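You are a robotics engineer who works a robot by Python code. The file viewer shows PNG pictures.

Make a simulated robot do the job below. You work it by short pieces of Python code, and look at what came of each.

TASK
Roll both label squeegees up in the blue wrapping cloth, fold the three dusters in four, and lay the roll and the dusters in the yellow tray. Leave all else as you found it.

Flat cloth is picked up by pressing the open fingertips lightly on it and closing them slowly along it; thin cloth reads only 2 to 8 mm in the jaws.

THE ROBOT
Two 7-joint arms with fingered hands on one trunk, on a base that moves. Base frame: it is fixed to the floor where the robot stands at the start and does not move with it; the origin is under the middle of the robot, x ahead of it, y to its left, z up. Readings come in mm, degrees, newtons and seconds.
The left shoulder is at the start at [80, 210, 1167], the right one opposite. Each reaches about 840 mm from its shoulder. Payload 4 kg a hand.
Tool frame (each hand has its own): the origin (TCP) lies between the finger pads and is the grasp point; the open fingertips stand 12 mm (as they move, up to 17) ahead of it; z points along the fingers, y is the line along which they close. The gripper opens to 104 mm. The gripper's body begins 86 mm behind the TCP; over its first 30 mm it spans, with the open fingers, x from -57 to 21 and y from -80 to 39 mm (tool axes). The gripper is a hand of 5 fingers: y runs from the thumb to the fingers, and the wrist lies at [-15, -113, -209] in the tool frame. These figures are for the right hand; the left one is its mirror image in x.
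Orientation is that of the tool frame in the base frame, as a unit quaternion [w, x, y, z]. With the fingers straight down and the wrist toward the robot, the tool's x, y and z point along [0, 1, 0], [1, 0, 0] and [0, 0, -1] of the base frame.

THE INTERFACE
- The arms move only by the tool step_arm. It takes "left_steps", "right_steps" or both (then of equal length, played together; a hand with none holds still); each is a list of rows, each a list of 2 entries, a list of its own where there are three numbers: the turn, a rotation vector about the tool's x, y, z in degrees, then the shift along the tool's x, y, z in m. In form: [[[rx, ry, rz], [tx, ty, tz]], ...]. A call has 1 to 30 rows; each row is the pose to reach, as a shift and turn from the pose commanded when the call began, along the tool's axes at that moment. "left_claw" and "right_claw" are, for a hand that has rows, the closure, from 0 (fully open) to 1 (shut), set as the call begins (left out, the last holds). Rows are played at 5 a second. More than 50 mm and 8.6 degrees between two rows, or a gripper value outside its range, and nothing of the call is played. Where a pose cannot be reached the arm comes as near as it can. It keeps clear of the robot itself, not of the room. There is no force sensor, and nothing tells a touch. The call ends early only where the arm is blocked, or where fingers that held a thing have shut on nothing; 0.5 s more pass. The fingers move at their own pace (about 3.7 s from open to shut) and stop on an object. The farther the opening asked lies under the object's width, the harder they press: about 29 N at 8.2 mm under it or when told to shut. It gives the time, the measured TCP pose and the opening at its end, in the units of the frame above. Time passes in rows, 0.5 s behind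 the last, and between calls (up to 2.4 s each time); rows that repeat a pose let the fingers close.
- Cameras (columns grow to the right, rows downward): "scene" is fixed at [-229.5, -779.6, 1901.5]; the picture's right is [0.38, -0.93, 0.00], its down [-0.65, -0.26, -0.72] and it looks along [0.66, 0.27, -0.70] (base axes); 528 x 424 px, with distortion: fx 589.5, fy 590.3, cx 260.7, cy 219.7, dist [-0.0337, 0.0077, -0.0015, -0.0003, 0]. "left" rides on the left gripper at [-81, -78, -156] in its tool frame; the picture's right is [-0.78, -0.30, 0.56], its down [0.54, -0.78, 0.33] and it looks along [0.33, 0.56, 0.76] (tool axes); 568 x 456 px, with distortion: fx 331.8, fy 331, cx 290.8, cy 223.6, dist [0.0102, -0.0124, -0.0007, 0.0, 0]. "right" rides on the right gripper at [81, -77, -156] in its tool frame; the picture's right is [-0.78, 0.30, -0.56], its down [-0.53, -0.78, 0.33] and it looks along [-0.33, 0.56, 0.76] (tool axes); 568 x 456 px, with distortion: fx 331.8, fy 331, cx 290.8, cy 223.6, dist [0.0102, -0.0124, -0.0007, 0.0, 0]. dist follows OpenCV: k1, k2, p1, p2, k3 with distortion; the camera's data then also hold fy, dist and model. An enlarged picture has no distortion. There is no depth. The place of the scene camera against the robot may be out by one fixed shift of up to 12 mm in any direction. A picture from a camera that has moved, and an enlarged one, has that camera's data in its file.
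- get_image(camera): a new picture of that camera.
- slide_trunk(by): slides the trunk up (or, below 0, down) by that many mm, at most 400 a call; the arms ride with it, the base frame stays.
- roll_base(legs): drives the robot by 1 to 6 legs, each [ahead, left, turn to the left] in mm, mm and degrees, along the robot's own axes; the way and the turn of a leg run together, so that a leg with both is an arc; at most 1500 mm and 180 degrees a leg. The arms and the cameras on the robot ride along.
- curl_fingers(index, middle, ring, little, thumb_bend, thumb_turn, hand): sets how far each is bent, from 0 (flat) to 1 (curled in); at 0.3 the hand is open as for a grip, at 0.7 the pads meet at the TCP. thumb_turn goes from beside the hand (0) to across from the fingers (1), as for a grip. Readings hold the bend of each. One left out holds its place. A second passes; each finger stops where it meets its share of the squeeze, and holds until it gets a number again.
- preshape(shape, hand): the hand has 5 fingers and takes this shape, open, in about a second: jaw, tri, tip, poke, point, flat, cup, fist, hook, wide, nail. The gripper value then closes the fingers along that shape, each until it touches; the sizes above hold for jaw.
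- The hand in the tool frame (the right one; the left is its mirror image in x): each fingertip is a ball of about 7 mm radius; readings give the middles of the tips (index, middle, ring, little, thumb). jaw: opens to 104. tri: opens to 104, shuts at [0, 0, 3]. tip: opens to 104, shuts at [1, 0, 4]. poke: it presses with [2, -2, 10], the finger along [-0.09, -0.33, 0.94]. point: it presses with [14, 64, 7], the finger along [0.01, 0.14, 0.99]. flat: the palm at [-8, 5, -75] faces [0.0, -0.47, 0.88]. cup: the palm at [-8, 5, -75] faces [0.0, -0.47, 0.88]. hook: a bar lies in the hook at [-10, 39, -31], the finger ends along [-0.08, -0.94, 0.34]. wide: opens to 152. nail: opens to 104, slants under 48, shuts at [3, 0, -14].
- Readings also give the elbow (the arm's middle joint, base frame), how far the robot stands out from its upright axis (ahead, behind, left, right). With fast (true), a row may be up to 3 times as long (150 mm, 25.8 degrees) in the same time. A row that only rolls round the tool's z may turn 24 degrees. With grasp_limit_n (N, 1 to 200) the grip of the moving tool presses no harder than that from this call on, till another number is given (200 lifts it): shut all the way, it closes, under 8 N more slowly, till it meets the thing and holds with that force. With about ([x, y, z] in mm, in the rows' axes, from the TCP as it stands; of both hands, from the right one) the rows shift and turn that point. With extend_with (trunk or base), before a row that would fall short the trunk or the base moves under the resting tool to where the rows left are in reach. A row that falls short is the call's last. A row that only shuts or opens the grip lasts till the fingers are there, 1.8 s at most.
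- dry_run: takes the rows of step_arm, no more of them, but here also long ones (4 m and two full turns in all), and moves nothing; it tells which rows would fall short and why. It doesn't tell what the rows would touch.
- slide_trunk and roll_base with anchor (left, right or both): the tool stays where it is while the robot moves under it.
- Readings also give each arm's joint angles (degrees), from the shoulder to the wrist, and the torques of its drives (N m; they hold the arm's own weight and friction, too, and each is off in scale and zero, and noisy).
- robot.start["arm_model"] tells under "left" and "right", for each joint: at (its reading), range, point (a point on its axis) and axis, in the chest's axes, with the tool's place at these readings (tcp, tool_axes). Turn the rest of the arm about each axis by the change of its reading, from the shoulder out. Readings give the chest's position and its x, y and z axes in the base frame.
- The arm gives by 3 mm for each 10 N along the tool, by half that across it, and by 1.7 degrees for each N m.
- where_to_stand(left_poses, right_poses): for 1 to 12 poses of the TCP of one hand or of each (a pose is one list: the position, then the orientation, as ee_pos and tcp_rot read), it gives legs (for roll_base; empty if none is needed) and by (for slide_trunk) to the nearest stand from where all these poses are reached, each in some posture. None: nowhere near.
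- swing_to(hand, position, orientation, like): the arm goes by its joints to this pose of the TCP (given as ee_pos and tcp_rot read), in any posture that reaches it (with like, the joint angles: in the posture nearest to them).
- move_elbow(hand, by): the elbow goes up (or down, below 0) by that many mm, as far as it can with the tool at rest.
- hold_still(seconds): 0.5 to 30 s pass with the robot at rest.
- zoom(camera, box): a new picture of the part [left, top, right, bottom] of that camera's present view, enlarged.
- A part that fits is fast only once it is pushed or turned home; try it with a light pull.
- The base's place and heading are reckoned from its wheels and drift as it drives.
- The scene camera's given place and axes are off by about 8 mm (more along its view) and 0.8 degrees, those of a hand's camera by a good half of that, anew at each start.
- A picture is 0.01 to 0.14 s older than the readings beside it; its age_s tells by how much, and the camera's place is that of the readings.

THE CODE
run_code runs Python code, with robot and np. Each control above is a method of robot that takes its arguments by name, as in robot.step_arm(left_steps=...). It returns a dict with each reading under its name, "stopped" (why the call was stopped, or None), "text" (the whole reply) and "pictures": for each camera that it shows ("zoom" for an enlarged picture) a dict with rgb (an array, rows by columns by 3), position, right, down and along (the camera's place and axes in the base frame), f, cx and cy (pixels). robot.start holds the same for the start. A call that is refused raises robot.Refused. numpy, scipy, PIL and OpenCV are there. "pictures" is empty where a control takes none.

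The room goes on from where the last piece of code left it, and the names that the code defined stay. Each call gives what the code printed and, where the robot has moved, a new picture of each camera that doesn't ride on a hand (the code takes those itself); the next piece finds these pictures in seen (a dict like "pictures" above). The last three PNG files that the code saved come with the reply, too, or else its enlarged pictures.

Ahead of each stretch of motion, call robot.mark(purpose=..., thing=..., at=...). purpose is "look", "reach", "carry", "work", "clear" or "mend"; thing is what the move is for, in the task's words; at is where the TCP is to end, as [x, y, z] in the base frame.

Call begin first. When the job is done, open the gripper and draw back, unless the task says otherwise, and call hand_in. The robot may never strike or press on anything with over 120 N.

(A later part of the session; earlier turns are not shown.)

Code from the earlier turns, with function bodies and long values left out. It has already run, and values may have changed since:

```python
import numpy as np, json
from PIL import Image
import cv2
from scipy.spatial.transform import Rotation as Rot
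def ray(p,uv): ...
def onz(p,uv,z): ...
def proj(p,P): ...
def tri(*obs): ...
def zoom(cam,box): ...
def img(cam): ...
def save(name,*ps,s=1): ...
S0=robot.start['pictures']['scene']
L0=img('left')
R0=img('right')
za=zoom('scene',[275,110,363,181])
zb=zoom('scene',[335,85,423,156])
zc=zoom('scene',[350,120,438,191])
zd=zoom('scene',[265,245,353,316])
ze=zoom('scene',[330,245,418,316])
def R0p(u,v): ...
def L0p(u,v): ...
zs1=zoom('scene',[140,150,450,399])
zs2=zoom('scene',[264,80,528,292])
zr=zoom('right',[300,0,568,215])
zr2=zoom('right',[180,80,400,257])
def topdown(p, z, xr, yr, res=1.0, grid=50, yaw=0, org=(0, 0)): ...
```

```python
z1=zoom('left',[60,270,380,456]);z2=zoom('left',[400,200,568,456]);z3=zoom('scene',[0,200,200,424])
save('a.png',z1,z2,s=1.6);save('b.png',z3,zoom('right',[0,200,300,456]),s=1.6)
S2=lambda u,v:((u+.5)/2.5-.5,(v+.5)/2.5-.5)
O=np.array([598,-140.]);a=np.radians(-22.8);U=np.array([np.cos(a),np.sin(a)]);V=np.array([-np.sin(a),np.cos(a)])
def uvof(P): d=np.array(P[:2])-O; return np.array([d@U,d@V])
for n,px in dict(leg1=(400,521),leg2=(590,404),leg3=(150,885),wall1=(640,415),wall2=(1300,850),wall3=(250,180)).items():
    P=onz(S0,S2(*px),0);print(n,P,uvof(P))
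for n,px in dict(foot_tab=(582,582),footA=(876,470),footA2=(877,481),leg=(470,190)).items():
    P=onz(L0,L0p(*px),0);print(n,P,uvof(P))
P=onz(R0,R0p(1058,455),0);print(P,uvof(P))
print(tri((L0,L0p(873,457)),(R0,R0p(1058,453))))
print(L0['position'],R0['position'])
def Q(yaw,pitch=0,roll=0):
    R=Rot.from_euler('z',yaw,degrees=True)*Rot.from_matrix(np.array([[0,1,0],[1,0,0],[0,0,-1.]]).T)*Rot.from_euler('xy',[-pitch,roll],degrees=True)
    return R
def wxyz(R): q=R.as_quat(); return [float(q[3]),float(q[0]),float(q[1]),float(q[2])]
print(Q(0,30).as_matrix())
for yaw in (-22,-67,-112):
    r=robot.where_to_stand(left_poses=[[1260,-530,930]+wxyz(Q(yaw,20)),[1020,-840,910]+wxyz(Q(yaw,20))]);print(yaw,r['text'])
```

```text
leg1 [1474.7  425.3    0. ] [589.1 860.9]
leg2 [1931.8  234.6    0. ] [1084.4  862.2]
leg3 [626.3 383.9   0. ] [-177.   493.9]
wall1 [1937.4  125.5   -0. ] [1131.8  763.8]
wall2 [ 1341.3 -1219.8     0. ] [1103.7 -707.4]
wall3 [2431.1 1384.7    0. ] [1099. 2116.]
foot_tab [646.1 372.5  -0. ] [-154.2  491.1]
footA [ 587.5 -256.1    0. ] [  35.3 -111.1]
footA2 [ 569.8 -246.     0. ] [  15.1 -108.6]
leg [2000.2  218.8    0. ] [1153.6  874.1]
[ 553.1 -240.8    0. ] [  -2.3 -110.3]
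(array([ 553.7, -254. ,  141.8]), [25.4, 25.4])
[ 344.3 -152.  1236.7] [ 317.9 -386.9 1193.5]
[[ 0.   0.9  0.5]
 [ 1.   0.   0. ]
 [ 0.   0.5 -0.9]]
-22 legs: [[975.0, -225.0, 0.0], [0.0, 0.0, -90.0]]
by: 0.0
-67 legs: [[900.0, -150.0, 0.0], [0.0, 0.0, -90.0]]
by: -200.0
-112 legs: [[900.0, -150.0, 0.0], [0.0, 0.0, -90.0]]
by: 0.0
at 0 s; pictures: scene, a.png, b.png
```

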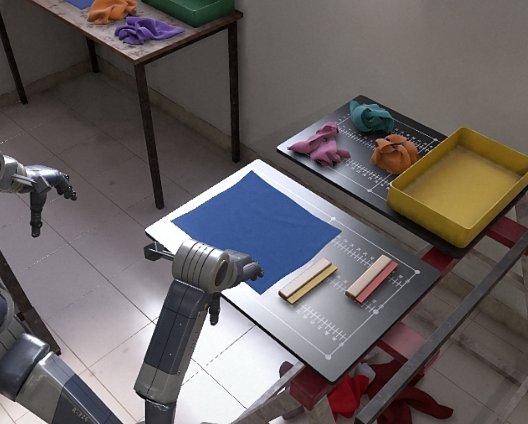

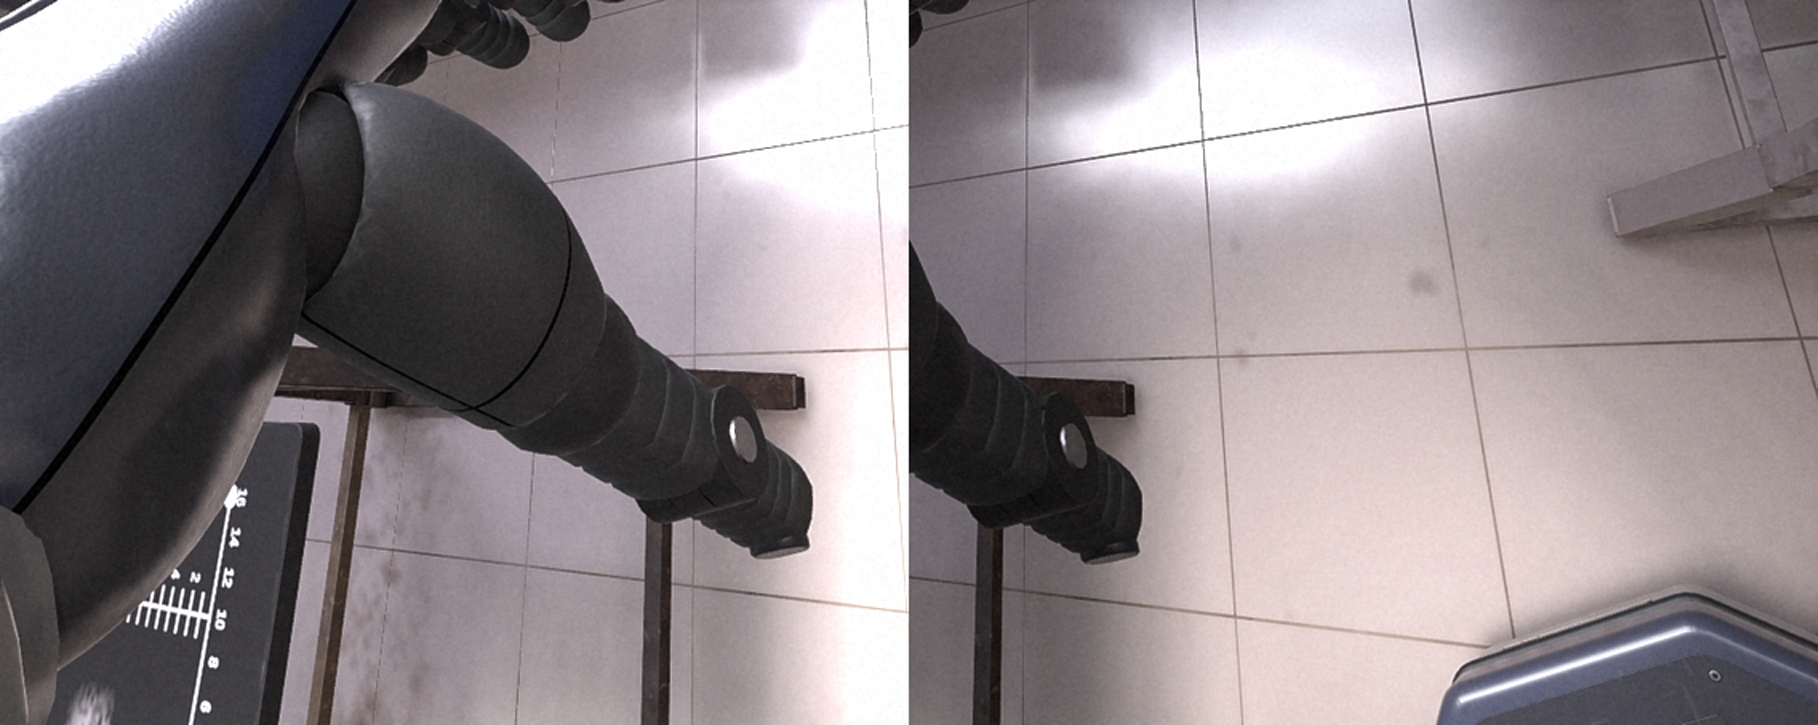

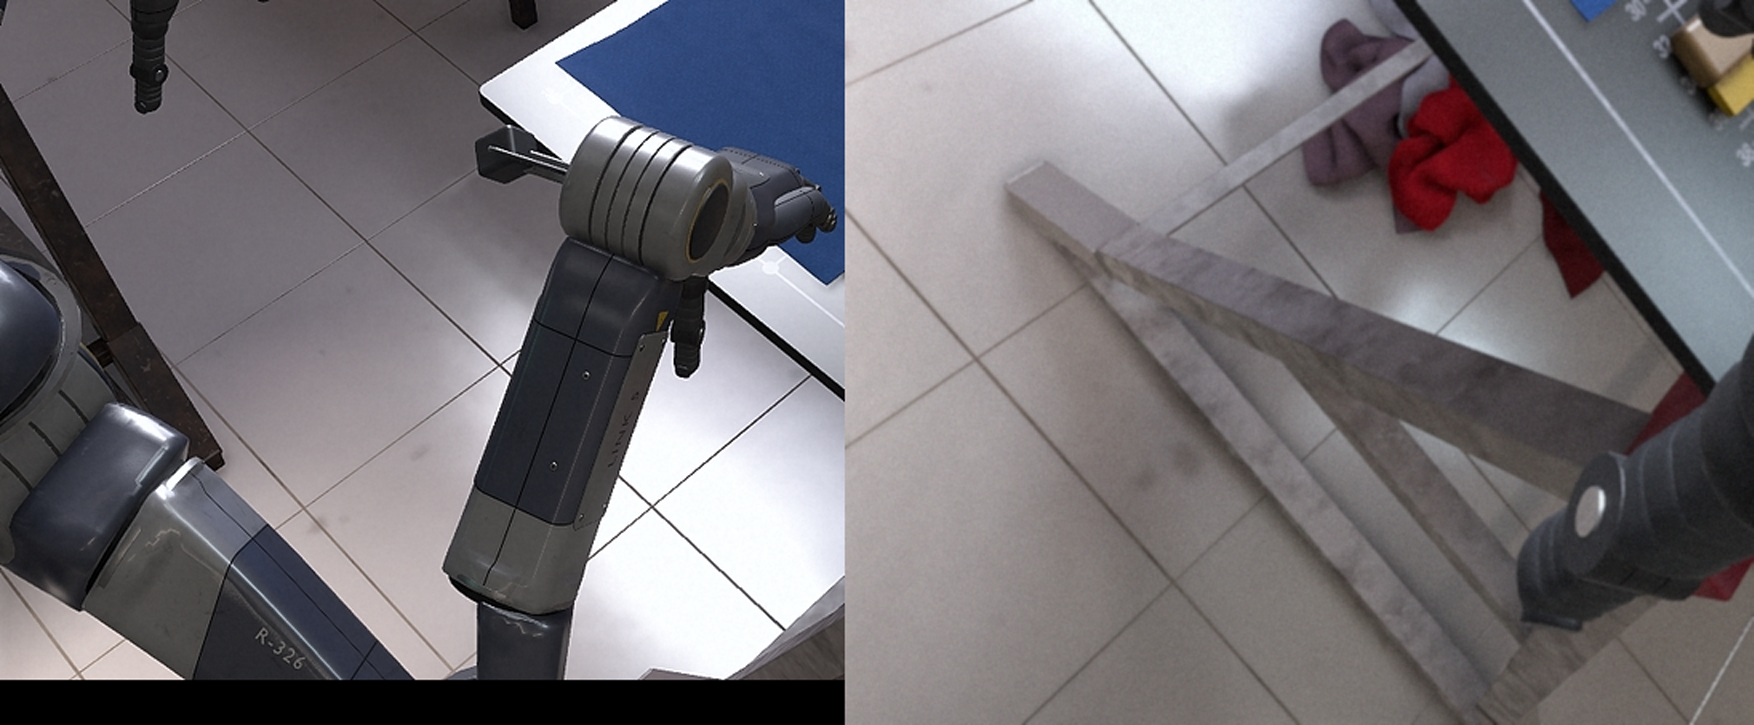

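```python
z4=zoom('left',[440,380,568,456]);save('a.png',z4,s=2.5)
def zp(u,v,s=1.6,off=0): return ((u-off+.5)/s-.5,(v+.5)/s-.5)
for zz in (0,100,150,200,250,300,350):
    print(zz,[onz(z2,zp(u,v,1.6,909),zz)[:2] for u,v in [(1438,722),(1460,665),(1690,592),(1817,645)]])
save('b.png',topdown(L0,0,(-900,500),(-300,900),1.5,100,-22.8,O),topdown(L0,890,(-900,500),(-300,900),1.5,100,-22.8,O))
for zz in (0,100,200,300,500,700,890):
    print(zz,[uvof(onz(z1,zp(u,v),zz)) for u,v in [(660,530),(650,722),(360,410),(325,722),(318,430),(285,722),(290,350),(290,395)]])
```

```text
0 [array([216. , 182.3]), array([255. , 133.7]), array([ 250.5, -100.4]), array([ 185. , -166.8])]
100 [array([226.4, 155.3]), array([262.2, 110.6]), array([ 258.1, -104.6]), array([ 197.9, -165.6])]
150 [array([231.5, 141.8]), array([265.8,  99.1]), array([ 261.9, -106.7]), array([ 204.4, -165. ])]
200 [array([236.7, 128.3]), array([269.4,  87.5]), array([ 265.7, -108.8]), array([ 210.8, -164.4])]
250 [array([241.9, 114.7]), array([273. ,  75.9]), array([ 269.5, -110.9]), array([ 217.2, -163.8])]
300 [array([247.1, 101.2]), array([276.6,  64.4]), array([ 273.3, -112.9]), array([ 223.7, -163.2])]
350 [array([252.3,  87.7]), array([280.3,  52.8]), array([ 277.1, -115. ]), array([ 230.1, -162.6])]
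0 [array([-335.8,  719.1]), array([-564.9,  728.8]), array([-176.8, 1395.9]), array([-659.5, 1377.1]), array([-212.6, 1509.1]), array([-674.5, 1479.4]), array([ -62.1, 1637. ]), array([-148.8, 1612.7])]
100 [array([-327.2,  652.1]), array([-537.7,  661.1]), array([-181. , 1274.2]), array([-624.7, 1256.9]), array([-213.9, 1378.3]), array([-638.5, 1350.9]), array([ -75.6, 1495.8]), array([-155.3, 1473.5])]
200 [array([-318.6,  585.1]), array([-510.6,  593.3]), array([-185.2, 1152.5]), array([-589.9, 1136.7]), array([-215.2, 1247.4]), array([-602.5, 1222.5]), array([ -89.1, 1354.5]), array([-161.8, 1334.2])]
300 [array([-310. ,  518.1]), array([-483.4,  525.5]), array([-189.5, 1030.8]), array([-555.1, 1016.5]), array([-216.6, 1116.5]), array([-566.5, 1094. ]), array([-102.6, 1213.3]), array([-168.3, 1195. ])]
500 [array([-292.7,  384.1]), array([-429.2,  389.9]), array([-198. ,  787.3]), array([-485.6,  776.1]), array([-219.3,  854.8]), array([-494.5,  837.1]), array([-129.7,  930.9]), array([-181.3,  916.5])]
700 [array([-275.5,  250.2]), array([-374.9,  254.4]), array([-206.5,  543.9]), array([-416. ,  535.7]), array([-222.,  593.]), array([-422.5,  580.1]), array([-156.7,  648.5]), array([-194.3,  638. ])]
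890 [array([-259.1,  122.9]), array([-323.3,  125.6]), array([-214.5,  312.6]), array([-349.9,  307.4]), array([-224.6,  344.4]), array([-354.,  336.]), array([-182.4,  380.2]), array([-206.7,  373.4])]
at 0 s; pictures: a.png, b.png
```

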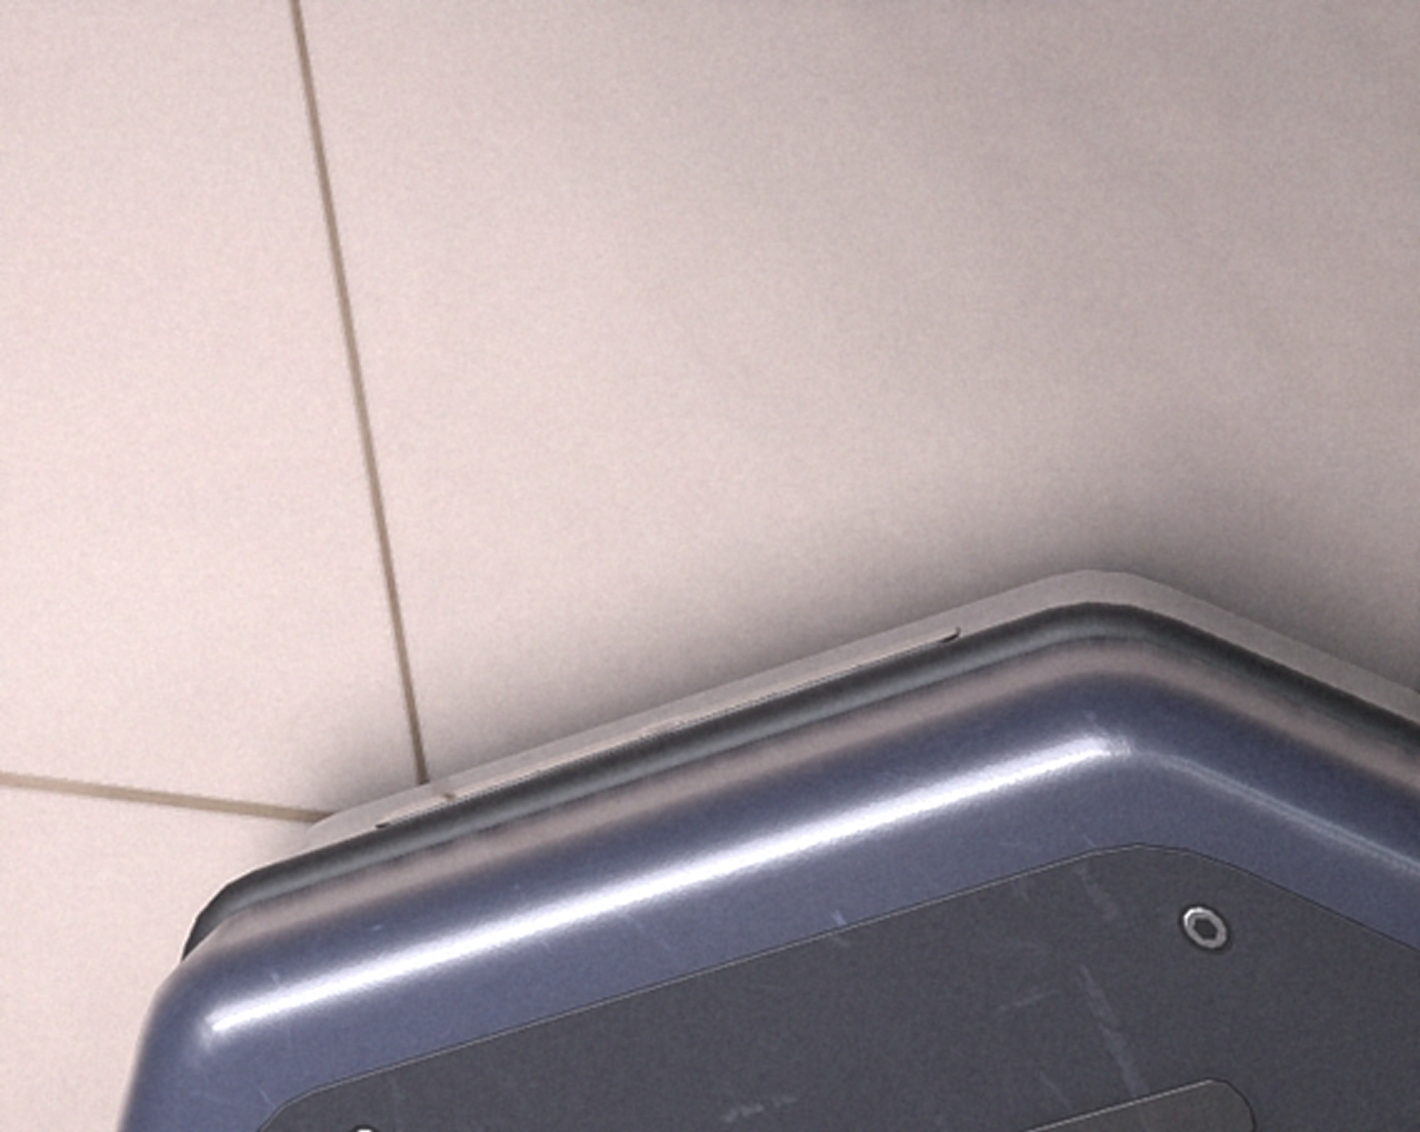

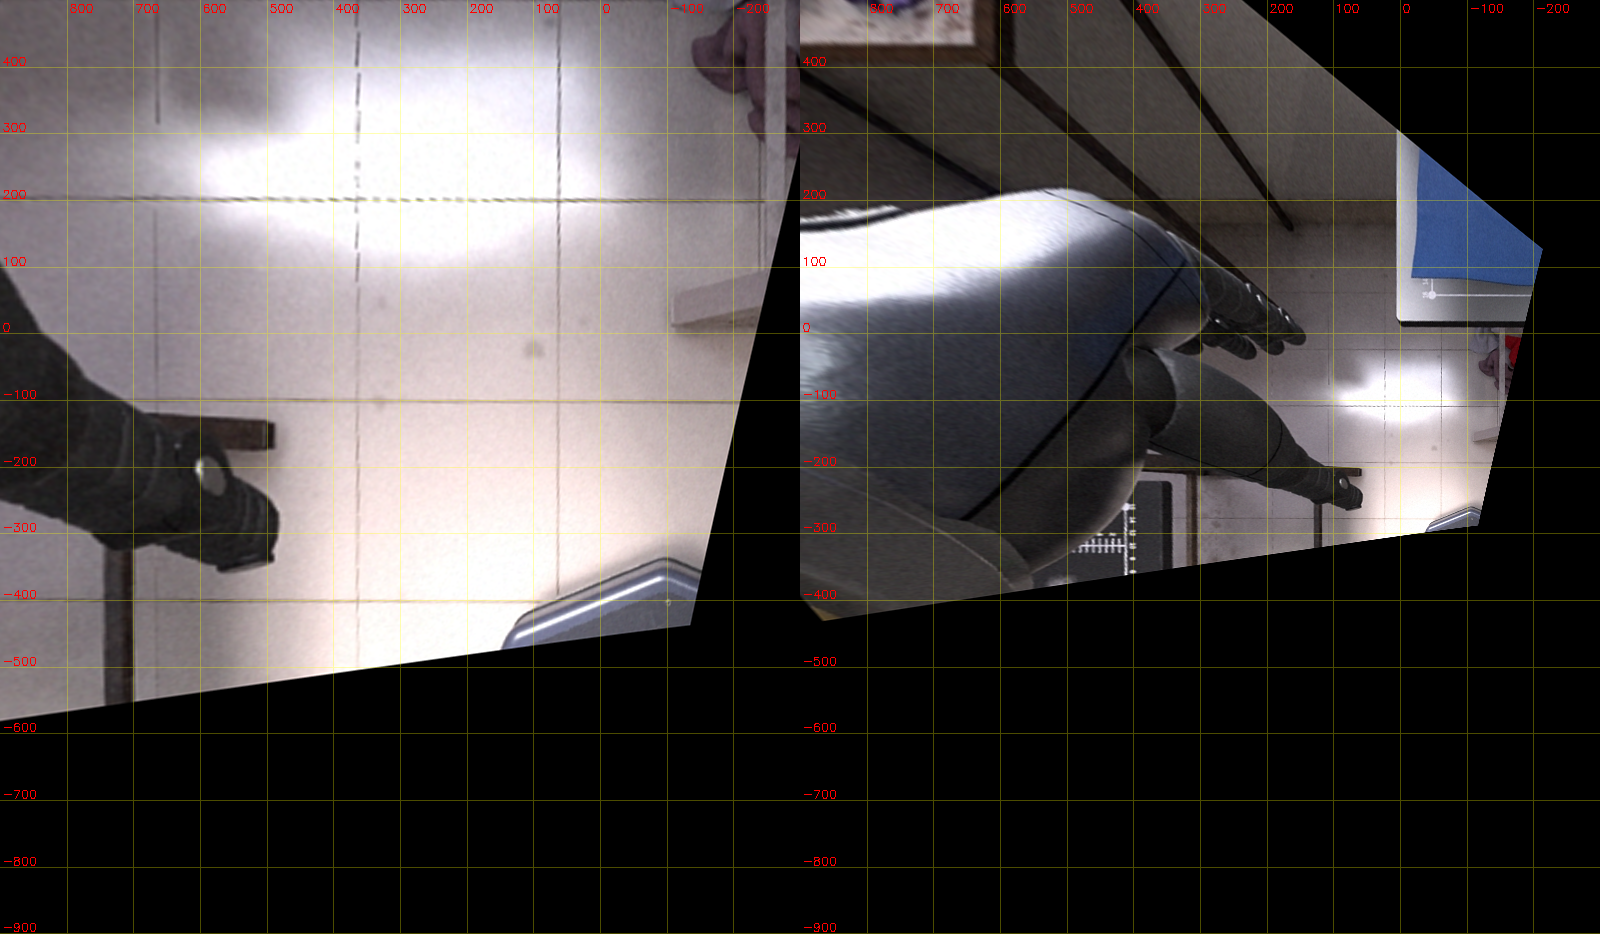

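```python
from scipy.optimize import least_squares
AM=robot.start['arm_model']
def fk(hand,q):
    m=AM[hand];R=np.eye(3);t=np.zeros(3);pts=[]
    for i in range(7):
        ax=np.array(m['axis'][i]);ax/=np.linalg.norm(ax);p=np.array(m['point'][i])
        pts.append(R@p+t)
        Ri=cv2.Rodrigues(ax*np.radians(q[i]-m['at'][i]))[0]
        t=R@(p-Ri@p)+t;R=R@Ri
    return R@np.array(m['tcp'])+t,R@np.array(m['tool_axes']).T,pts
def ik(hand,P,R,q0=None,n=4):
    m=AM[hand];lo,hi=np.array(m['range']).T;best=None
    s=1 if hand=='right' else -1
    seeds=[q0] if q0 is not None else [np.array(m['at']),np.array([s*40,60,-s*30,90,s*40,-70,0]),np.array([s*10,70,-s*10,60,s*10,-50,0]),np.array([s*60,30,-s*70,60,s*70,-60,0])][:n]
    for q in seeds:
        def f(q):
            p,r,_=fk(hand,q)
            mid=(q-(lo+hi)/2)/((hi-lo)/2)
            return np.r_[p-P,cv2.Rodrigues(r@R.T)[0].ravel()*300,0.7*mid**3]
        r=least_squares(f,np.clip(q,lo+1,hi-1),bounds=(lo,hi),max_nfev=60)
        e=np.linalg.norm(r.fun[:6])
        if best is None or r.cost<best[2]: best=(r.x,e,r.cost)
    return best[0],best[1]
for dz in (-280,-400,-500):
  print('dz',dz)
  for pitch in (-20,0,25):
    out=[]
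    for x in (250,330,450,600,700,760,820):
        q,e=ik('right',np.array([x,-100,dz]),Q(0,pitch).as_matrix(),n=2)
        out.append(f"{x}:{e:.0f}(e{q[3]:.0f},w{q[5]:.0f})")
    print(pitch,' '.join(out))
```

```text
dz -280
-20 250:0(e139,w-86) 330:0(e125,w-89) 450:0(e101,w-96) 600:0(e61,w-84) 700:0(e8,w-72) 760:44(e2,w-64) 820:92(e2,w-59)
0 250:1(e147,w-103) 330:0(e137,w-98) 450:0(e116,w-88) 600:0(e82,w-69) 700:0(e52,w-63) 760:0(e23,w-57) 820:34(e2,w-44)
25 250:0(e140,w-63) 330:0(e138,w-38) 450:0(e124,w-54) 600:0(e96,w-61) 700:0(e72,w-51) 760:0(e53,w-43) 820:0(e26,w-30)
dz -400
-20 250:0(e127,w-86) 330:0(e115,w-97) 450:0(e92,w-85) 600:0(e52,w-70) 700:14(e2,w-57) 760:61(e2,w-52) 820:109(e2,w-48)
0 250:0(e129,w-59) 330:0(e122,w-60) 450:0(e105,w-74) 600:0(e72,w-66) 700:0(e40,w-53) 760:7(e2,w-35) 820:57(e2,w-32)
25 250:0(e118,w17) 330:0(e117,w-24) 450:0(e106,w-25) 600:0(e81,w-41) 700:0(e56,w-33) 760:0(e34,w-24) 820:16(e2,w-10)
dz -500
-20 250:0(e110,w-66) 330:0(e100,w-72) 450:0(e79,w-75) 600:0(e34,w-60) 700:43(e2,w-45) 760:89(e2,w-41) 820:137(e2,w-38)
0 250:0(e110,w-38) 330:0(e105,w-43) 450:0(e89,w-53) 600:0(e56,w-48) 700:0(e11,w-30) 760:43(e2,w-24) 820:92(e2,w-22)
25 250:0(e96,w18) 330:0(e95,w6) 450:0(e86,w-7) 600:0(e61,w-30) 700:0(e31,w-18) 760:16(e2,w-12) 820:65(e2,w-10)
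at 0 s; pictures: none, as the robot has not moved
```

```python
def W(u,v): return O+u*U+v*V
def leg_to(st,x,y,h):
    x0,y0,h0=st['robot x, y, heading']
    d=np.array([x-x0,y-y0]);th=np.radians(h-h0);a=np.radians(h0)+th/2
    k=1 if abs(th)<1e-6 else (th/2)/np.sin(th/2)
    return [float(k*(np.cos(a)*d[0]+np.sin(a)*d[1])),float(k*(-np.sin(a)*d[0]+np.cos(a)*d[1])),float(h-h0)]
def brief(r):
    for k in ('stopped','time_s','robot x, y, heading','chest position','left_ee_pos','left_opening','right_ee_pos','right_opening','stands out'):
        if k in r: print(k,r[k],end='; ')
    print()
robot.mark(purpose='reach',thing='label squeegees',at=[690,-300,1160])
st=robot.slide_trunk(by=120);brief(st)
lg=leg_to(st,*W(-400,107),-9);print(lg)
st=robot.roll_base(legs=[lg]);print(st['text'])
L1=img('left');R1=img('right');S1=img('scene')
save('a.png',L1,R1,s=1.6)
save('b.png',topdown(L1,0,(-500,700),(-300,900),1.5,100,-22.8,O),topdown(R1,890,(-100,900),(-700,100),1.25,100,-22.8,O))
```

```text
stopped None; time_s 2.0; robot x, y, heading [-2.3, -1.4, -0.1]; chest position [2.1, -2.9, 1286.7]; left_ee_pos [422.4, -70.1, 1199.9]; left_opening 103.7; right_ee_pos [395.1, -468.2, 1157.1]; right_opening 103.7; stands out [500.0, 270.0, 280.0, 550.0]; 
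[263.296656995833, 136.47852110624547, -8.9]
time_s: 4.6
left_ee_pos: [669.9, -21.4, 1200.7]
left_tcp_rot: [-0.001, 0.763, 0.646, 0.001]
left_opening: 103.7
left_shape: jaw
left_bend: [0.3, 0.3, 0.3, 0.3, 0.3, 0.97]
left_fingertips: [[-6.0, 57.4, 3.1], [10.4, 59.5, 3.6], [28.4, 59.7, 0.0], [43.1, 57.3, -19.2], [0.3, -59.6, 2.4]]
left_joint angles: [-83.4, 74.8, 45.0, 96.9, -74.7, -98.0, -1.0]
left_joint torques: [-0.78, 12.32, -5.15, 0.86, -0.12, 0.82, 0.29]
left_elbow: [349.0, 25.0, 1195.0]
right_ee_pos: [579.3, -409.7, 1157.7]
right_tcp_rot: [-0.001, 0.761, 0.649, -0.002]
right_opening: 103.7
right_shape: jaw
right_bend: [0.3, 0.3, 0.3, 0.3, 0.3, 0.97]
right_fingertips: [[6.0, 57.5, 3.2], [-11.0, 58.4, 4.3], [-27.5, 58.9, -0.8], [-42.8, 56.9, -19.6], [0.1, -59.1, 2.4]]
right_joint angles: [89.9, 67.3, -47.9, 102.0, 72.7, -96.6, -3.6]
right_joint torques: [0.69, 13.48, 5.7, 1.45, 0.11, 1.35, -0.11]
right_elbow: [252.0, -370.0, 1159.0]
trunk travel left (down, up): [-662.0, 178.0]
robot x, y, heading: [265.9, 114.2, -9.5]
stands out: [500.0, 270.0, 280.0, 550.0]
chest position: [266.1, 112.6, 1286.7]
chest axes: [[0.9871, -0.1601, -0.002], [0.1601, 0.9871, 0.002], [0.0017, -0.0023, 1.0]]
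at 5 s; pictures: scene, a.png, b.png
```

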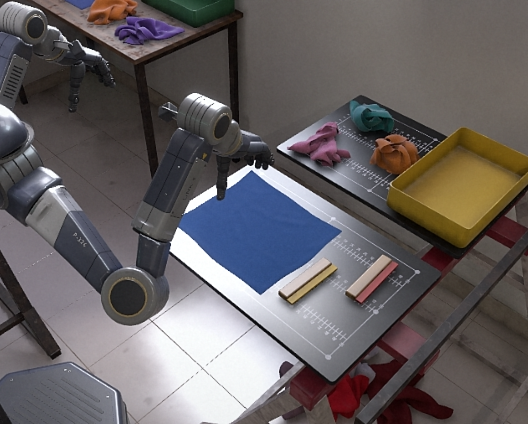

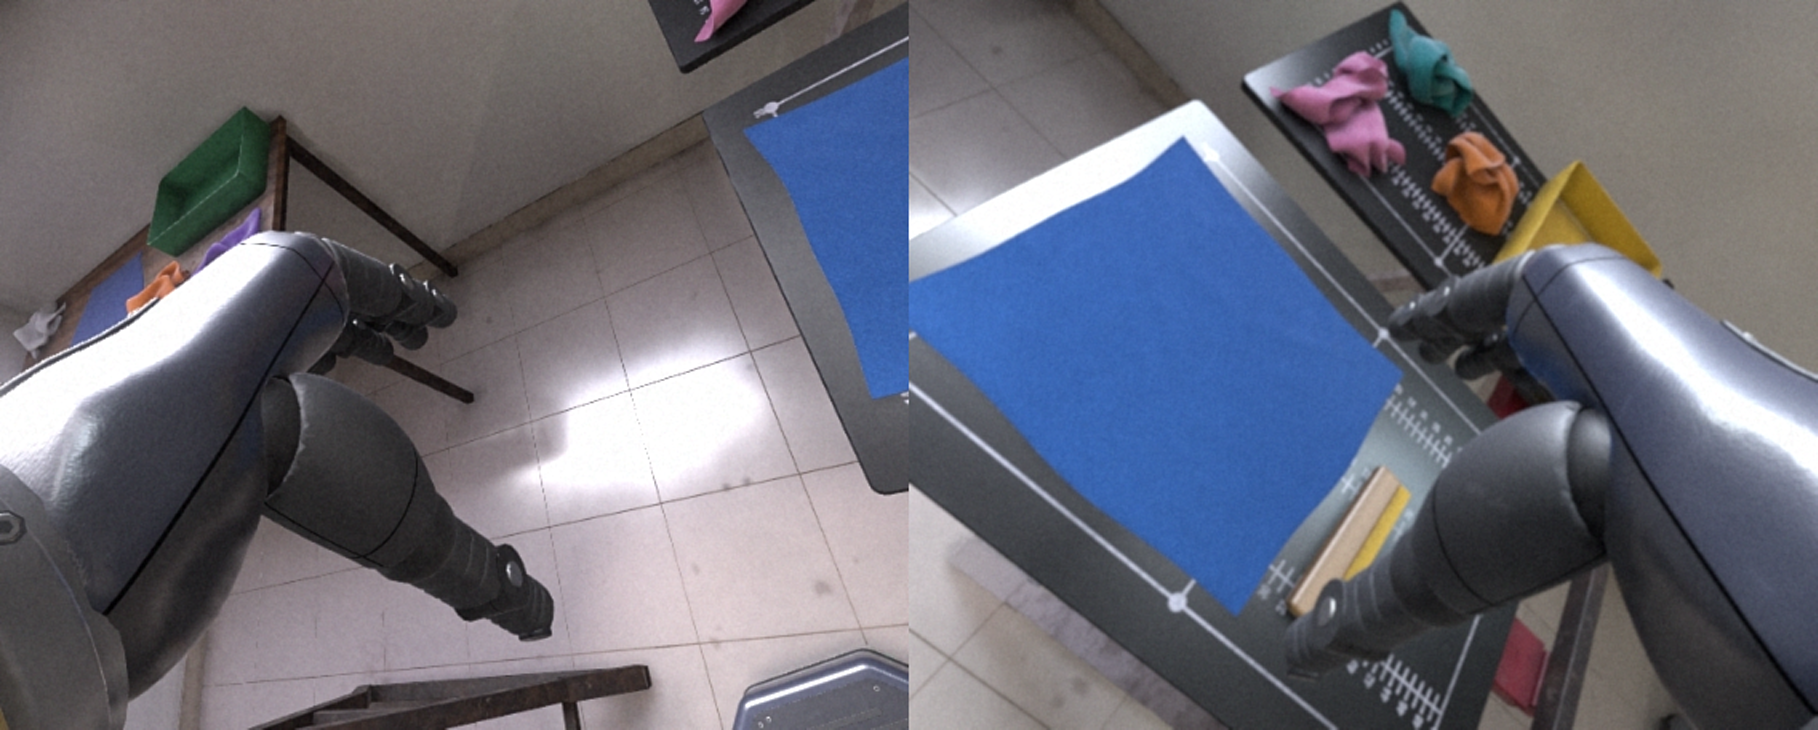

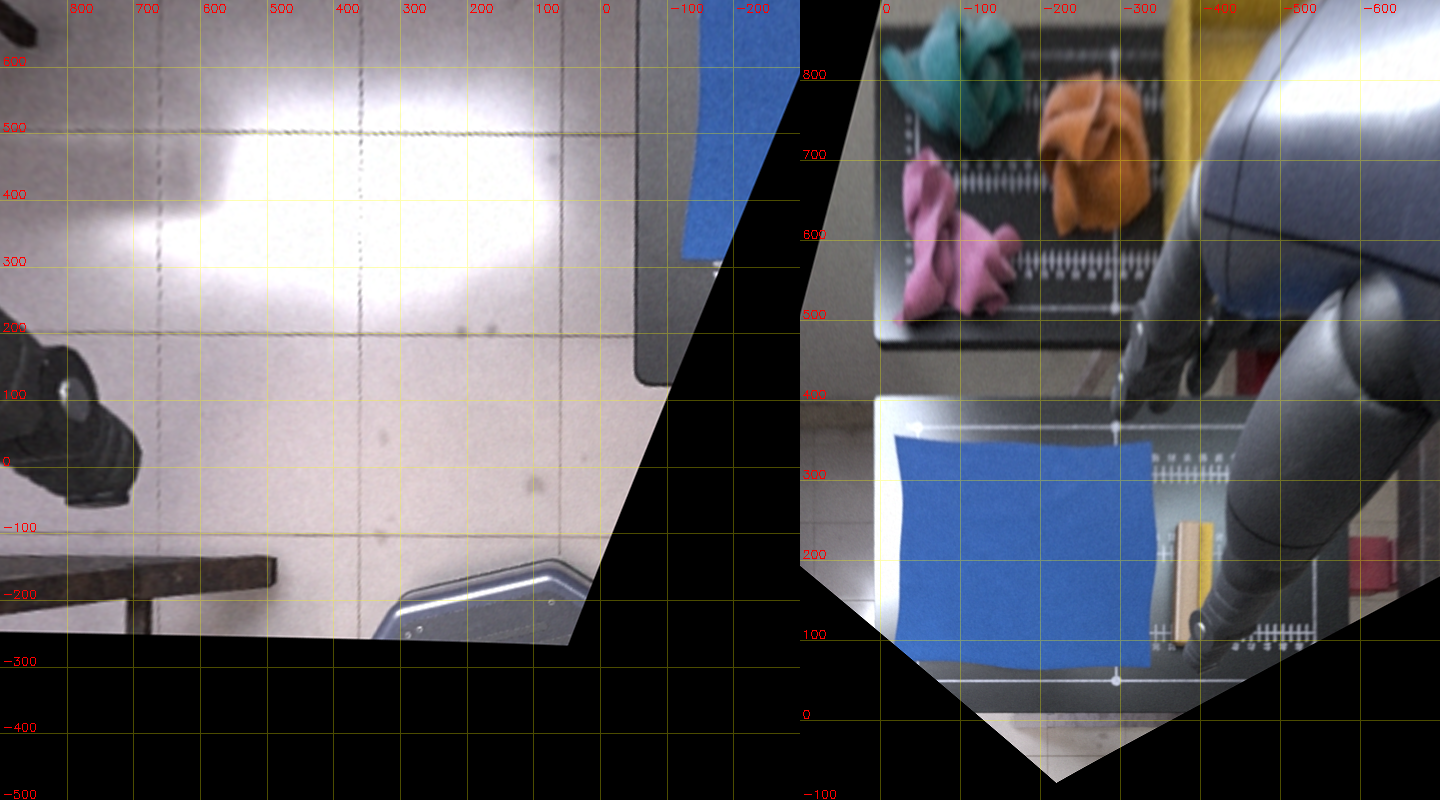

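```python
def draw(p,polys,s=2.5):
    im=cv2.resize(p['rgb'],None,fx=s,fy=s,interpolation=cv2.INTER_CUBIC)
    for P,c in polys:
        uv=(proj(p,P)+.5)*s-.5
        if len(uv)==1: cv2.circle(im,tuple(int(round(x)) for x in uv[0]),4,c,1)
        else: cv2.polylines(im,[np.round(uv).astype(np.int32)],False,c,1,cv2.LINE_AA)
    return im
def octa(x,y,h,z,ap=265):
    a=np.radians(h+22.5+45*np.arange(9));r=ap/np.cos(np.radians(22.5))
    return np.stack([x+r*np.cos(a),y+r*np.sin(a),np.full(9,z)],1)
x,y,h=st['robot x, y, heading']
d=np.array([np.cos(np.radians(h)),np.sin(np.radians(h))]);n=np.array([-d[1],d[0]])
print(uvof([x,y]))
for nm,(u,v) in dict(leftfoot=(-135,486),Afoot=(12,-108),platen=(10,7),lplaten=(-221,355)).items():
    r=W(u,v)-[x,y];print(nm,r@d,r@n)
lane=lambda s,z:[[*(np.array([x,y])+n*s+d*t),z] for t in np.linspace(0,900,10)]
save('a.png',draw(S1,[(octa(x,y,h,150),(255,0,0)),(octa(x,y,h,250),(0,255,0)),(lane(265,0),(255,255,0)),(lane(-265,0),(255,255,0))]))
```

```text
[-404.7  105.6]
leftfoot 349.9255741288107 308.12015668562583
Afoot 356.33332453730856 -303.765405110616
platen 380.84268656838645 -191.38973526687462
lplaten 236.09567549833938 200.41800175000418
at 5 s; pictures: a.png
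```

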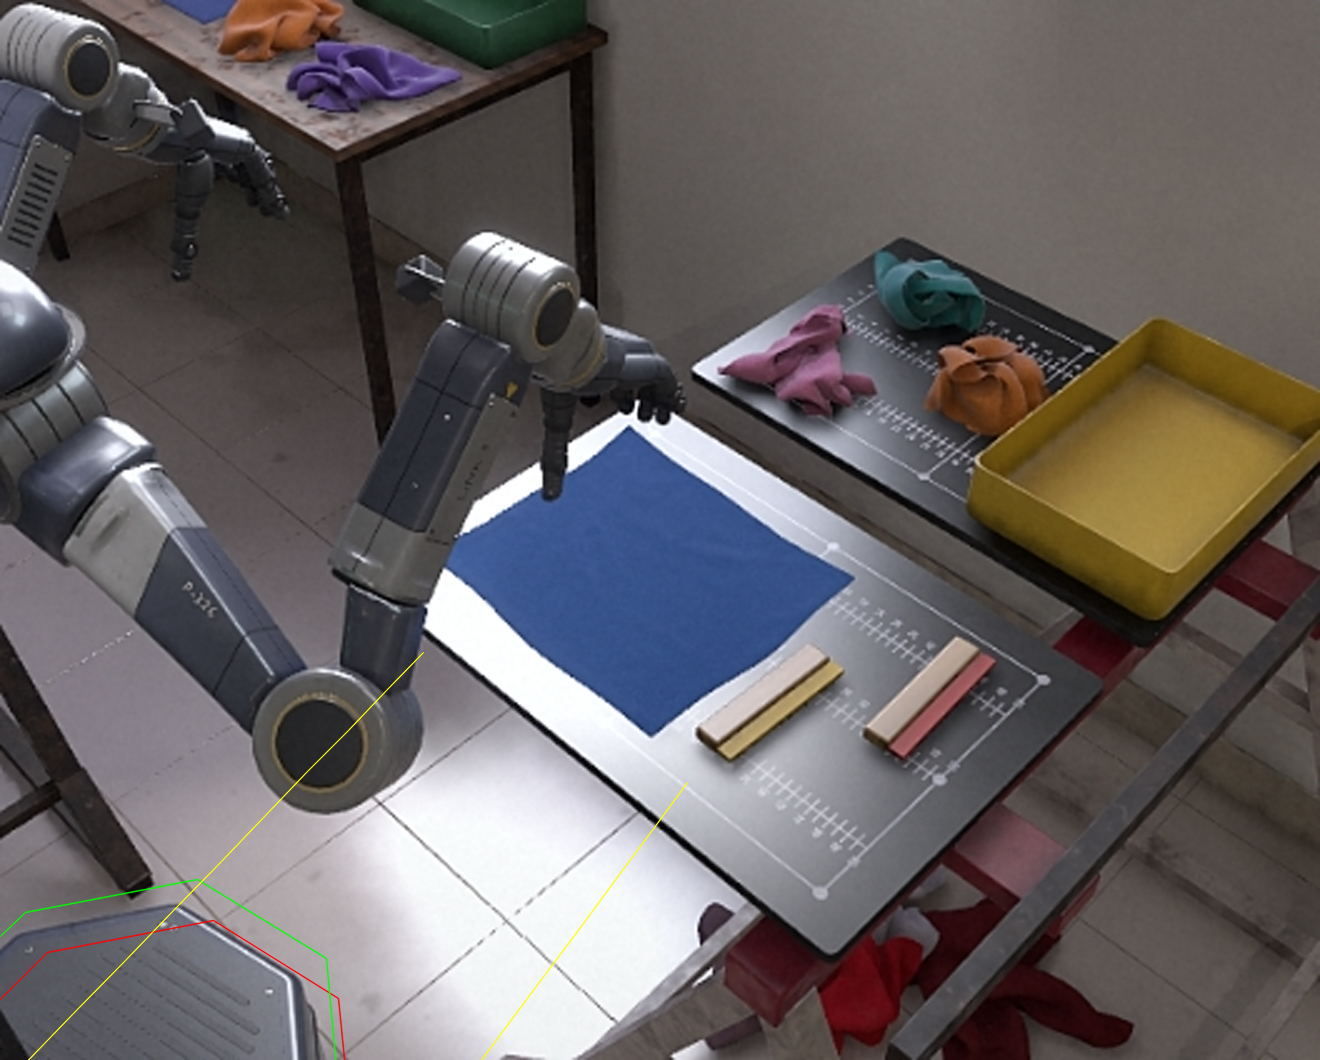

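```python
x,y,h=st['robot x, y, heading']
mid=np.array([x,y])+560*d+4*n
l2=leg_to({'robot x, y, heading':[mid[0],mid[1],h]},*W(320,255),-112.8)
print(l2)
st=robot.roll_base(legs=[[560,4,0],l2]);print(st['text'])
print(uvof(st['robot x, y, heading'][:2]))
L2=img('left');R2=img('right');S2i=img('scene')
save('a.png',L2,R2,s=1.6)
save('b.png',topdown(L2,890,(-100,900),(-700,100),1.25,100,-22.8,O),topdown(R2,890,(-100,900),(-700,100),1.25,100,-22.8,O))
```

```text
[150.93686757615745, 143.8003419411583, -103.3]
time_s: 12.2
left_ee_pos: [771.6, -399.5, 1201.0]
left_tcp_rot: [0.0, 0.987, -0.16, 0.003]
left_opening: 103.7
left_shape: jaw
left_bend: [0.3, 0.3, 0.3, 0.3, 0.3, 0.97]
left_fingertips: [[-6.0, 57.4, 3.1], [10.4, 59.5, 3.6], [28.4, 59.7, 0.0], [43.1, 57.3, -19.2], [0.3, -59.6, 2.4]]
left_joint angles: [-83.4, 74.8, 45.0, 96.8, -74.7, -98.0, -0.9]
left_joint torques: [-0.53, 12.21, -4.78, 0.87, 0.01, 0.9, 0.24]
left_elbow: [868.0, -91.0, 1195.0]
right_ee_pos: [402.2, -249.3, 1157.9]
right_tcp_rot: [-0.003, 0.988, -0.157, 0.0]
right_opening: 103.7
right_shape: jaw
right_bend: [0.3, 0.3, 0.3, 0.3, 0.3, 0.97]
right_fingertips: [[6.0, 57.5, 3.2], [-11.0, 58.4, 4.3], [-27.5, 58.9, -0.8], [-42.8, 56.9, -19.6], [0.1, -59.1, 2.4]]
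right_joint angles: [89.9, 67.2, -47.9, 102.1, 72.8, -96.6, -3.6]
right_joint torques: [-0.02, 14.29, 5.12, 1.15, 0.0, 1.48, -0.07]
right_elbow: [492.0, 67.0, 1158.0]
trunk travel left (down, up): [-662.0, 178.0]
robot x, y, heading: [972.2, -18.9, -108.4]
stands out: [500.0, 270.0, 280.0, 550.0]
chest position: [967.0, -21.5, 1286.7]
chest axes: [[-0.3123, -0.95, -0.0014], [0.95, -0.3123, 0.0021], [-0.0025, -0.0007, 1.0]]
cut short: leg 2
[298.  256.6]
at 12 s; pictures: scene, a.png, b.png
```

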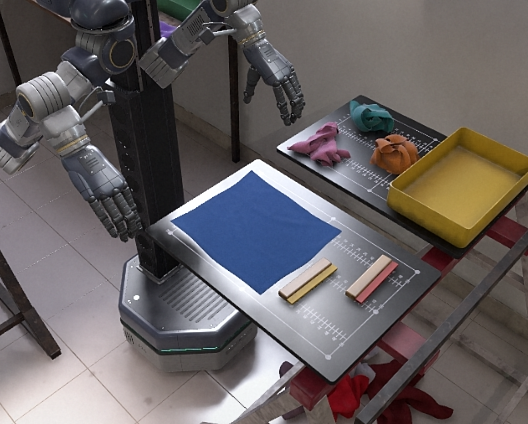

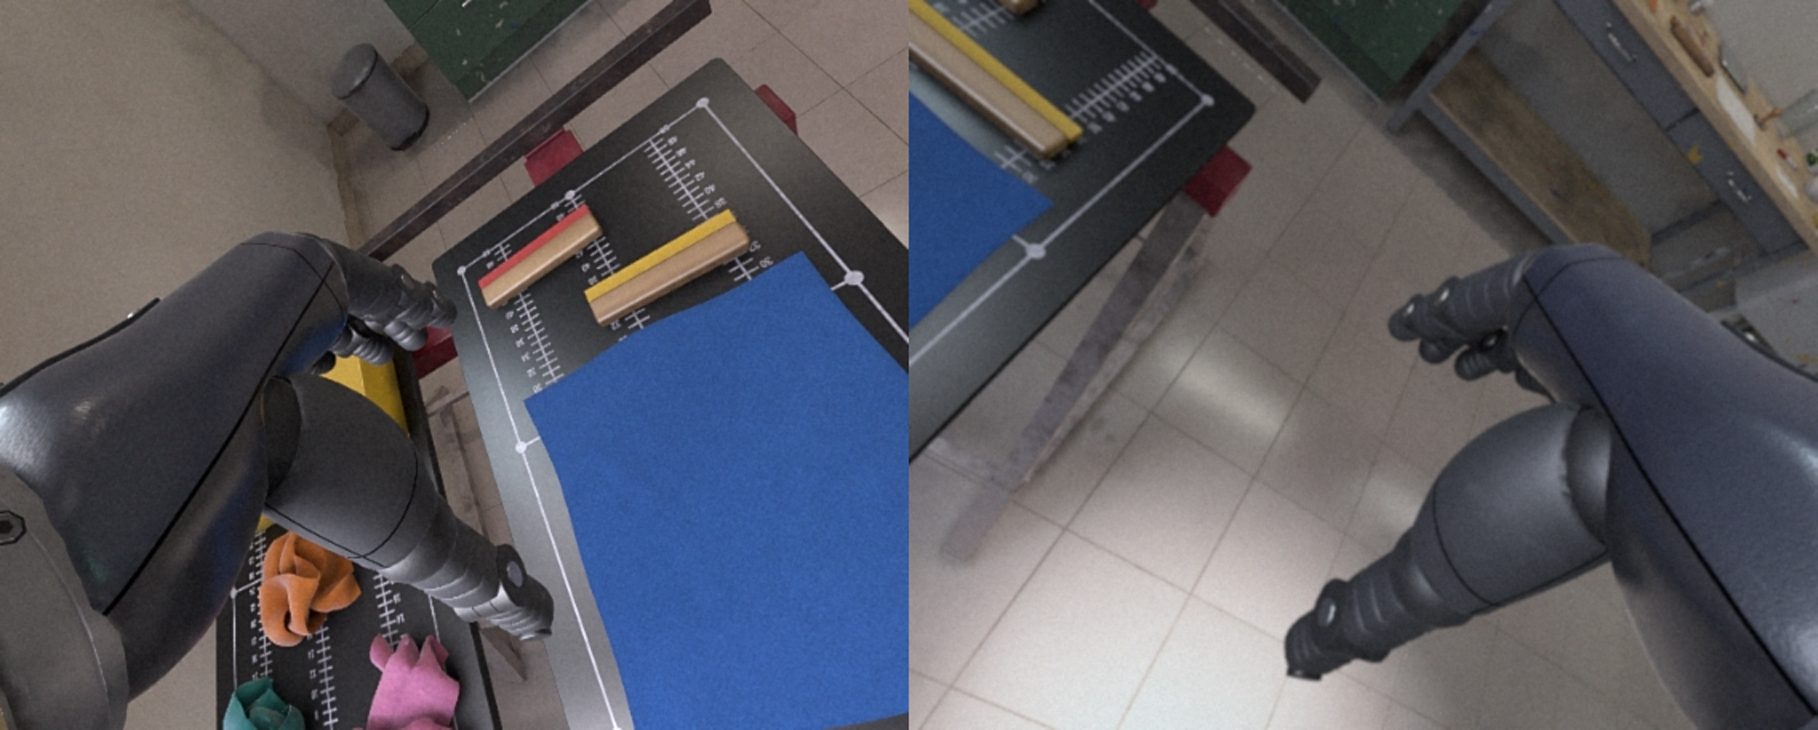

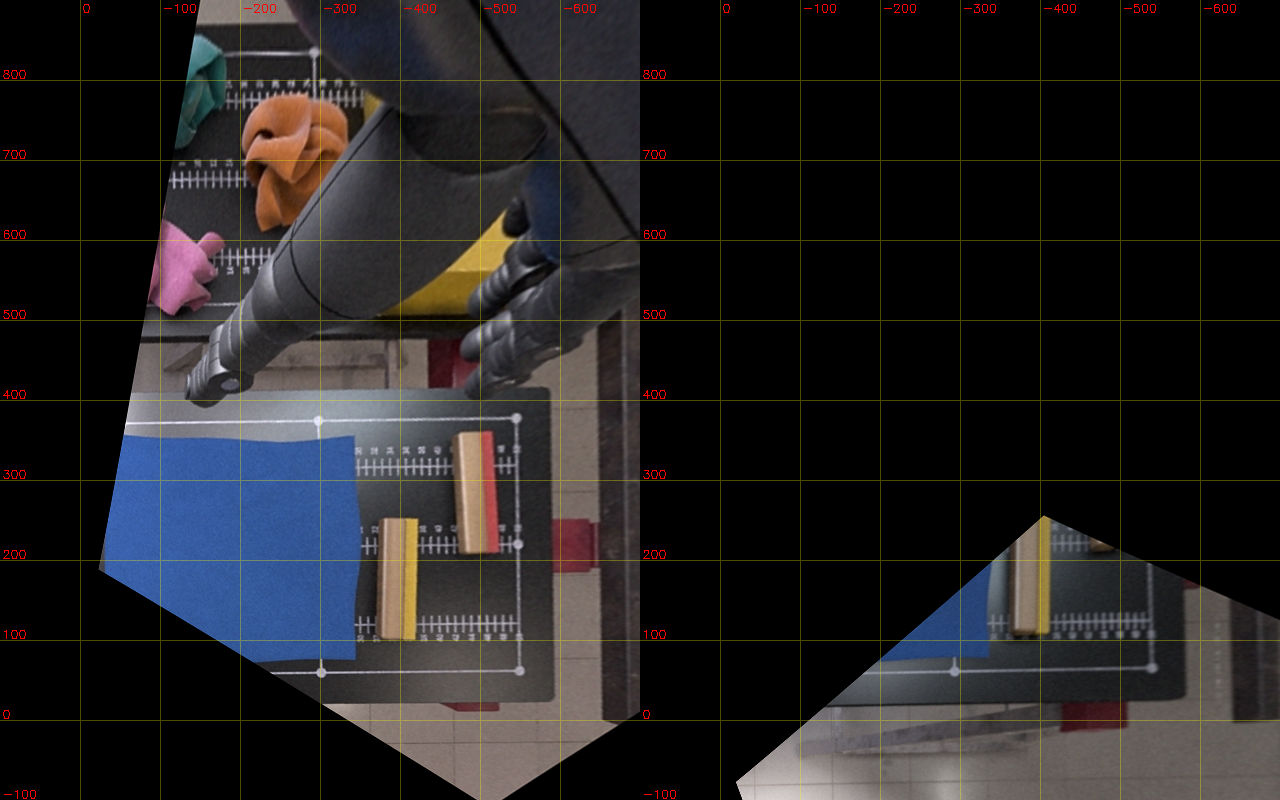

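```python
print(st['stopped'])
def patch(p,c,z,half=25,res=0.25,yaw=-22.8):
    return topdown(p,z,(-half,half),(-half,half),res,0,yaw,c)
def find_circle(p,c,z=888,half=24):
    res=.25
    uv=proj(p,[[c[0],c[1],z]])[0]
    H,Wd=p['rgb'].shape[:2]
    if not(6<uv[0]<Wd-6 and 6<uv[1]<H-6): return None
    im=patch(p,c,z,half,res);g=im.astype(np.float32).mean(2)
    r=6.0/res;k=int(r*1.7);yy,xx=np.mgrid[-k:k+1,-k:k+1];t=np.clip(r-np.hypot(xx,yy)+2,0,4).astype(np.float32)
    m=cv2.matchTemplate(g,t,cv2.TM_CCOEFF_NORMED);_,sc,_,l=cv2.minMaxLoc(m)
    du=half-(l[1]+k)*res;dv=half-(l[0]+k)*res
    P=np.array(c[:2])+du*U+dv*V
    cv2.circle(im,(l[0]+k,l[1]+k),int(r),(255,0,0),1)
    return proj(p,[[P[0],P[1],z]])[0],sc,im
marks={}
for pl,b0 in ((0,55),(1,518)):
    for a_ in (0,250,500):
        for b_ in (0,160,320):
            if a_==250 and b_==160: continue
            marks[(pl,a_,b_)]=W(b0+b_*.985,-47-a_*.99)
zsA=zoom('scene',[140,150,450,399]);zsB=zoom('scene',[264,80,528,292]);zsC=zoom('scene',[280,220,450,370])
views={'L0':(L0,'left',0),'R0':(R0,'right',0),'L1':(L1,'left',1),'R1':(R1,'right',1),'L2':(L2,'left',2),'R2':(R2,'right',2),'SA':(zsA,'scene',0),'SB':(zsB,'scene',0)}
OBS=[];tiles=[]
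for n,(p,cam,stand) in views.items():
    for k,c in marks.items():
        r=find_circle(p,c-(U*8 if cam=='scene' else 0))
        if r and r[1]>0.72:
            OBS.append((n,k,r[0]));im=r[2].copy();cv2.putText(im,f'{len(OBS)-1} {n} {k}',(2,12),0,.4,(255,255,0),1);cv2.putText(im,f'{r[1]:.2f}',(2,28),0,.4,(255,255,0),1);tiles.append(im)
while len(tiles)%9: tiles.append(np.zeros_like(tiles[0]))
save('a.png',np.vstack([np.hstack(tiles[i:i+9]) for i in range(0,len(tiles),9)]))
```

```text
None
at 12 s; pictures: a.png
```

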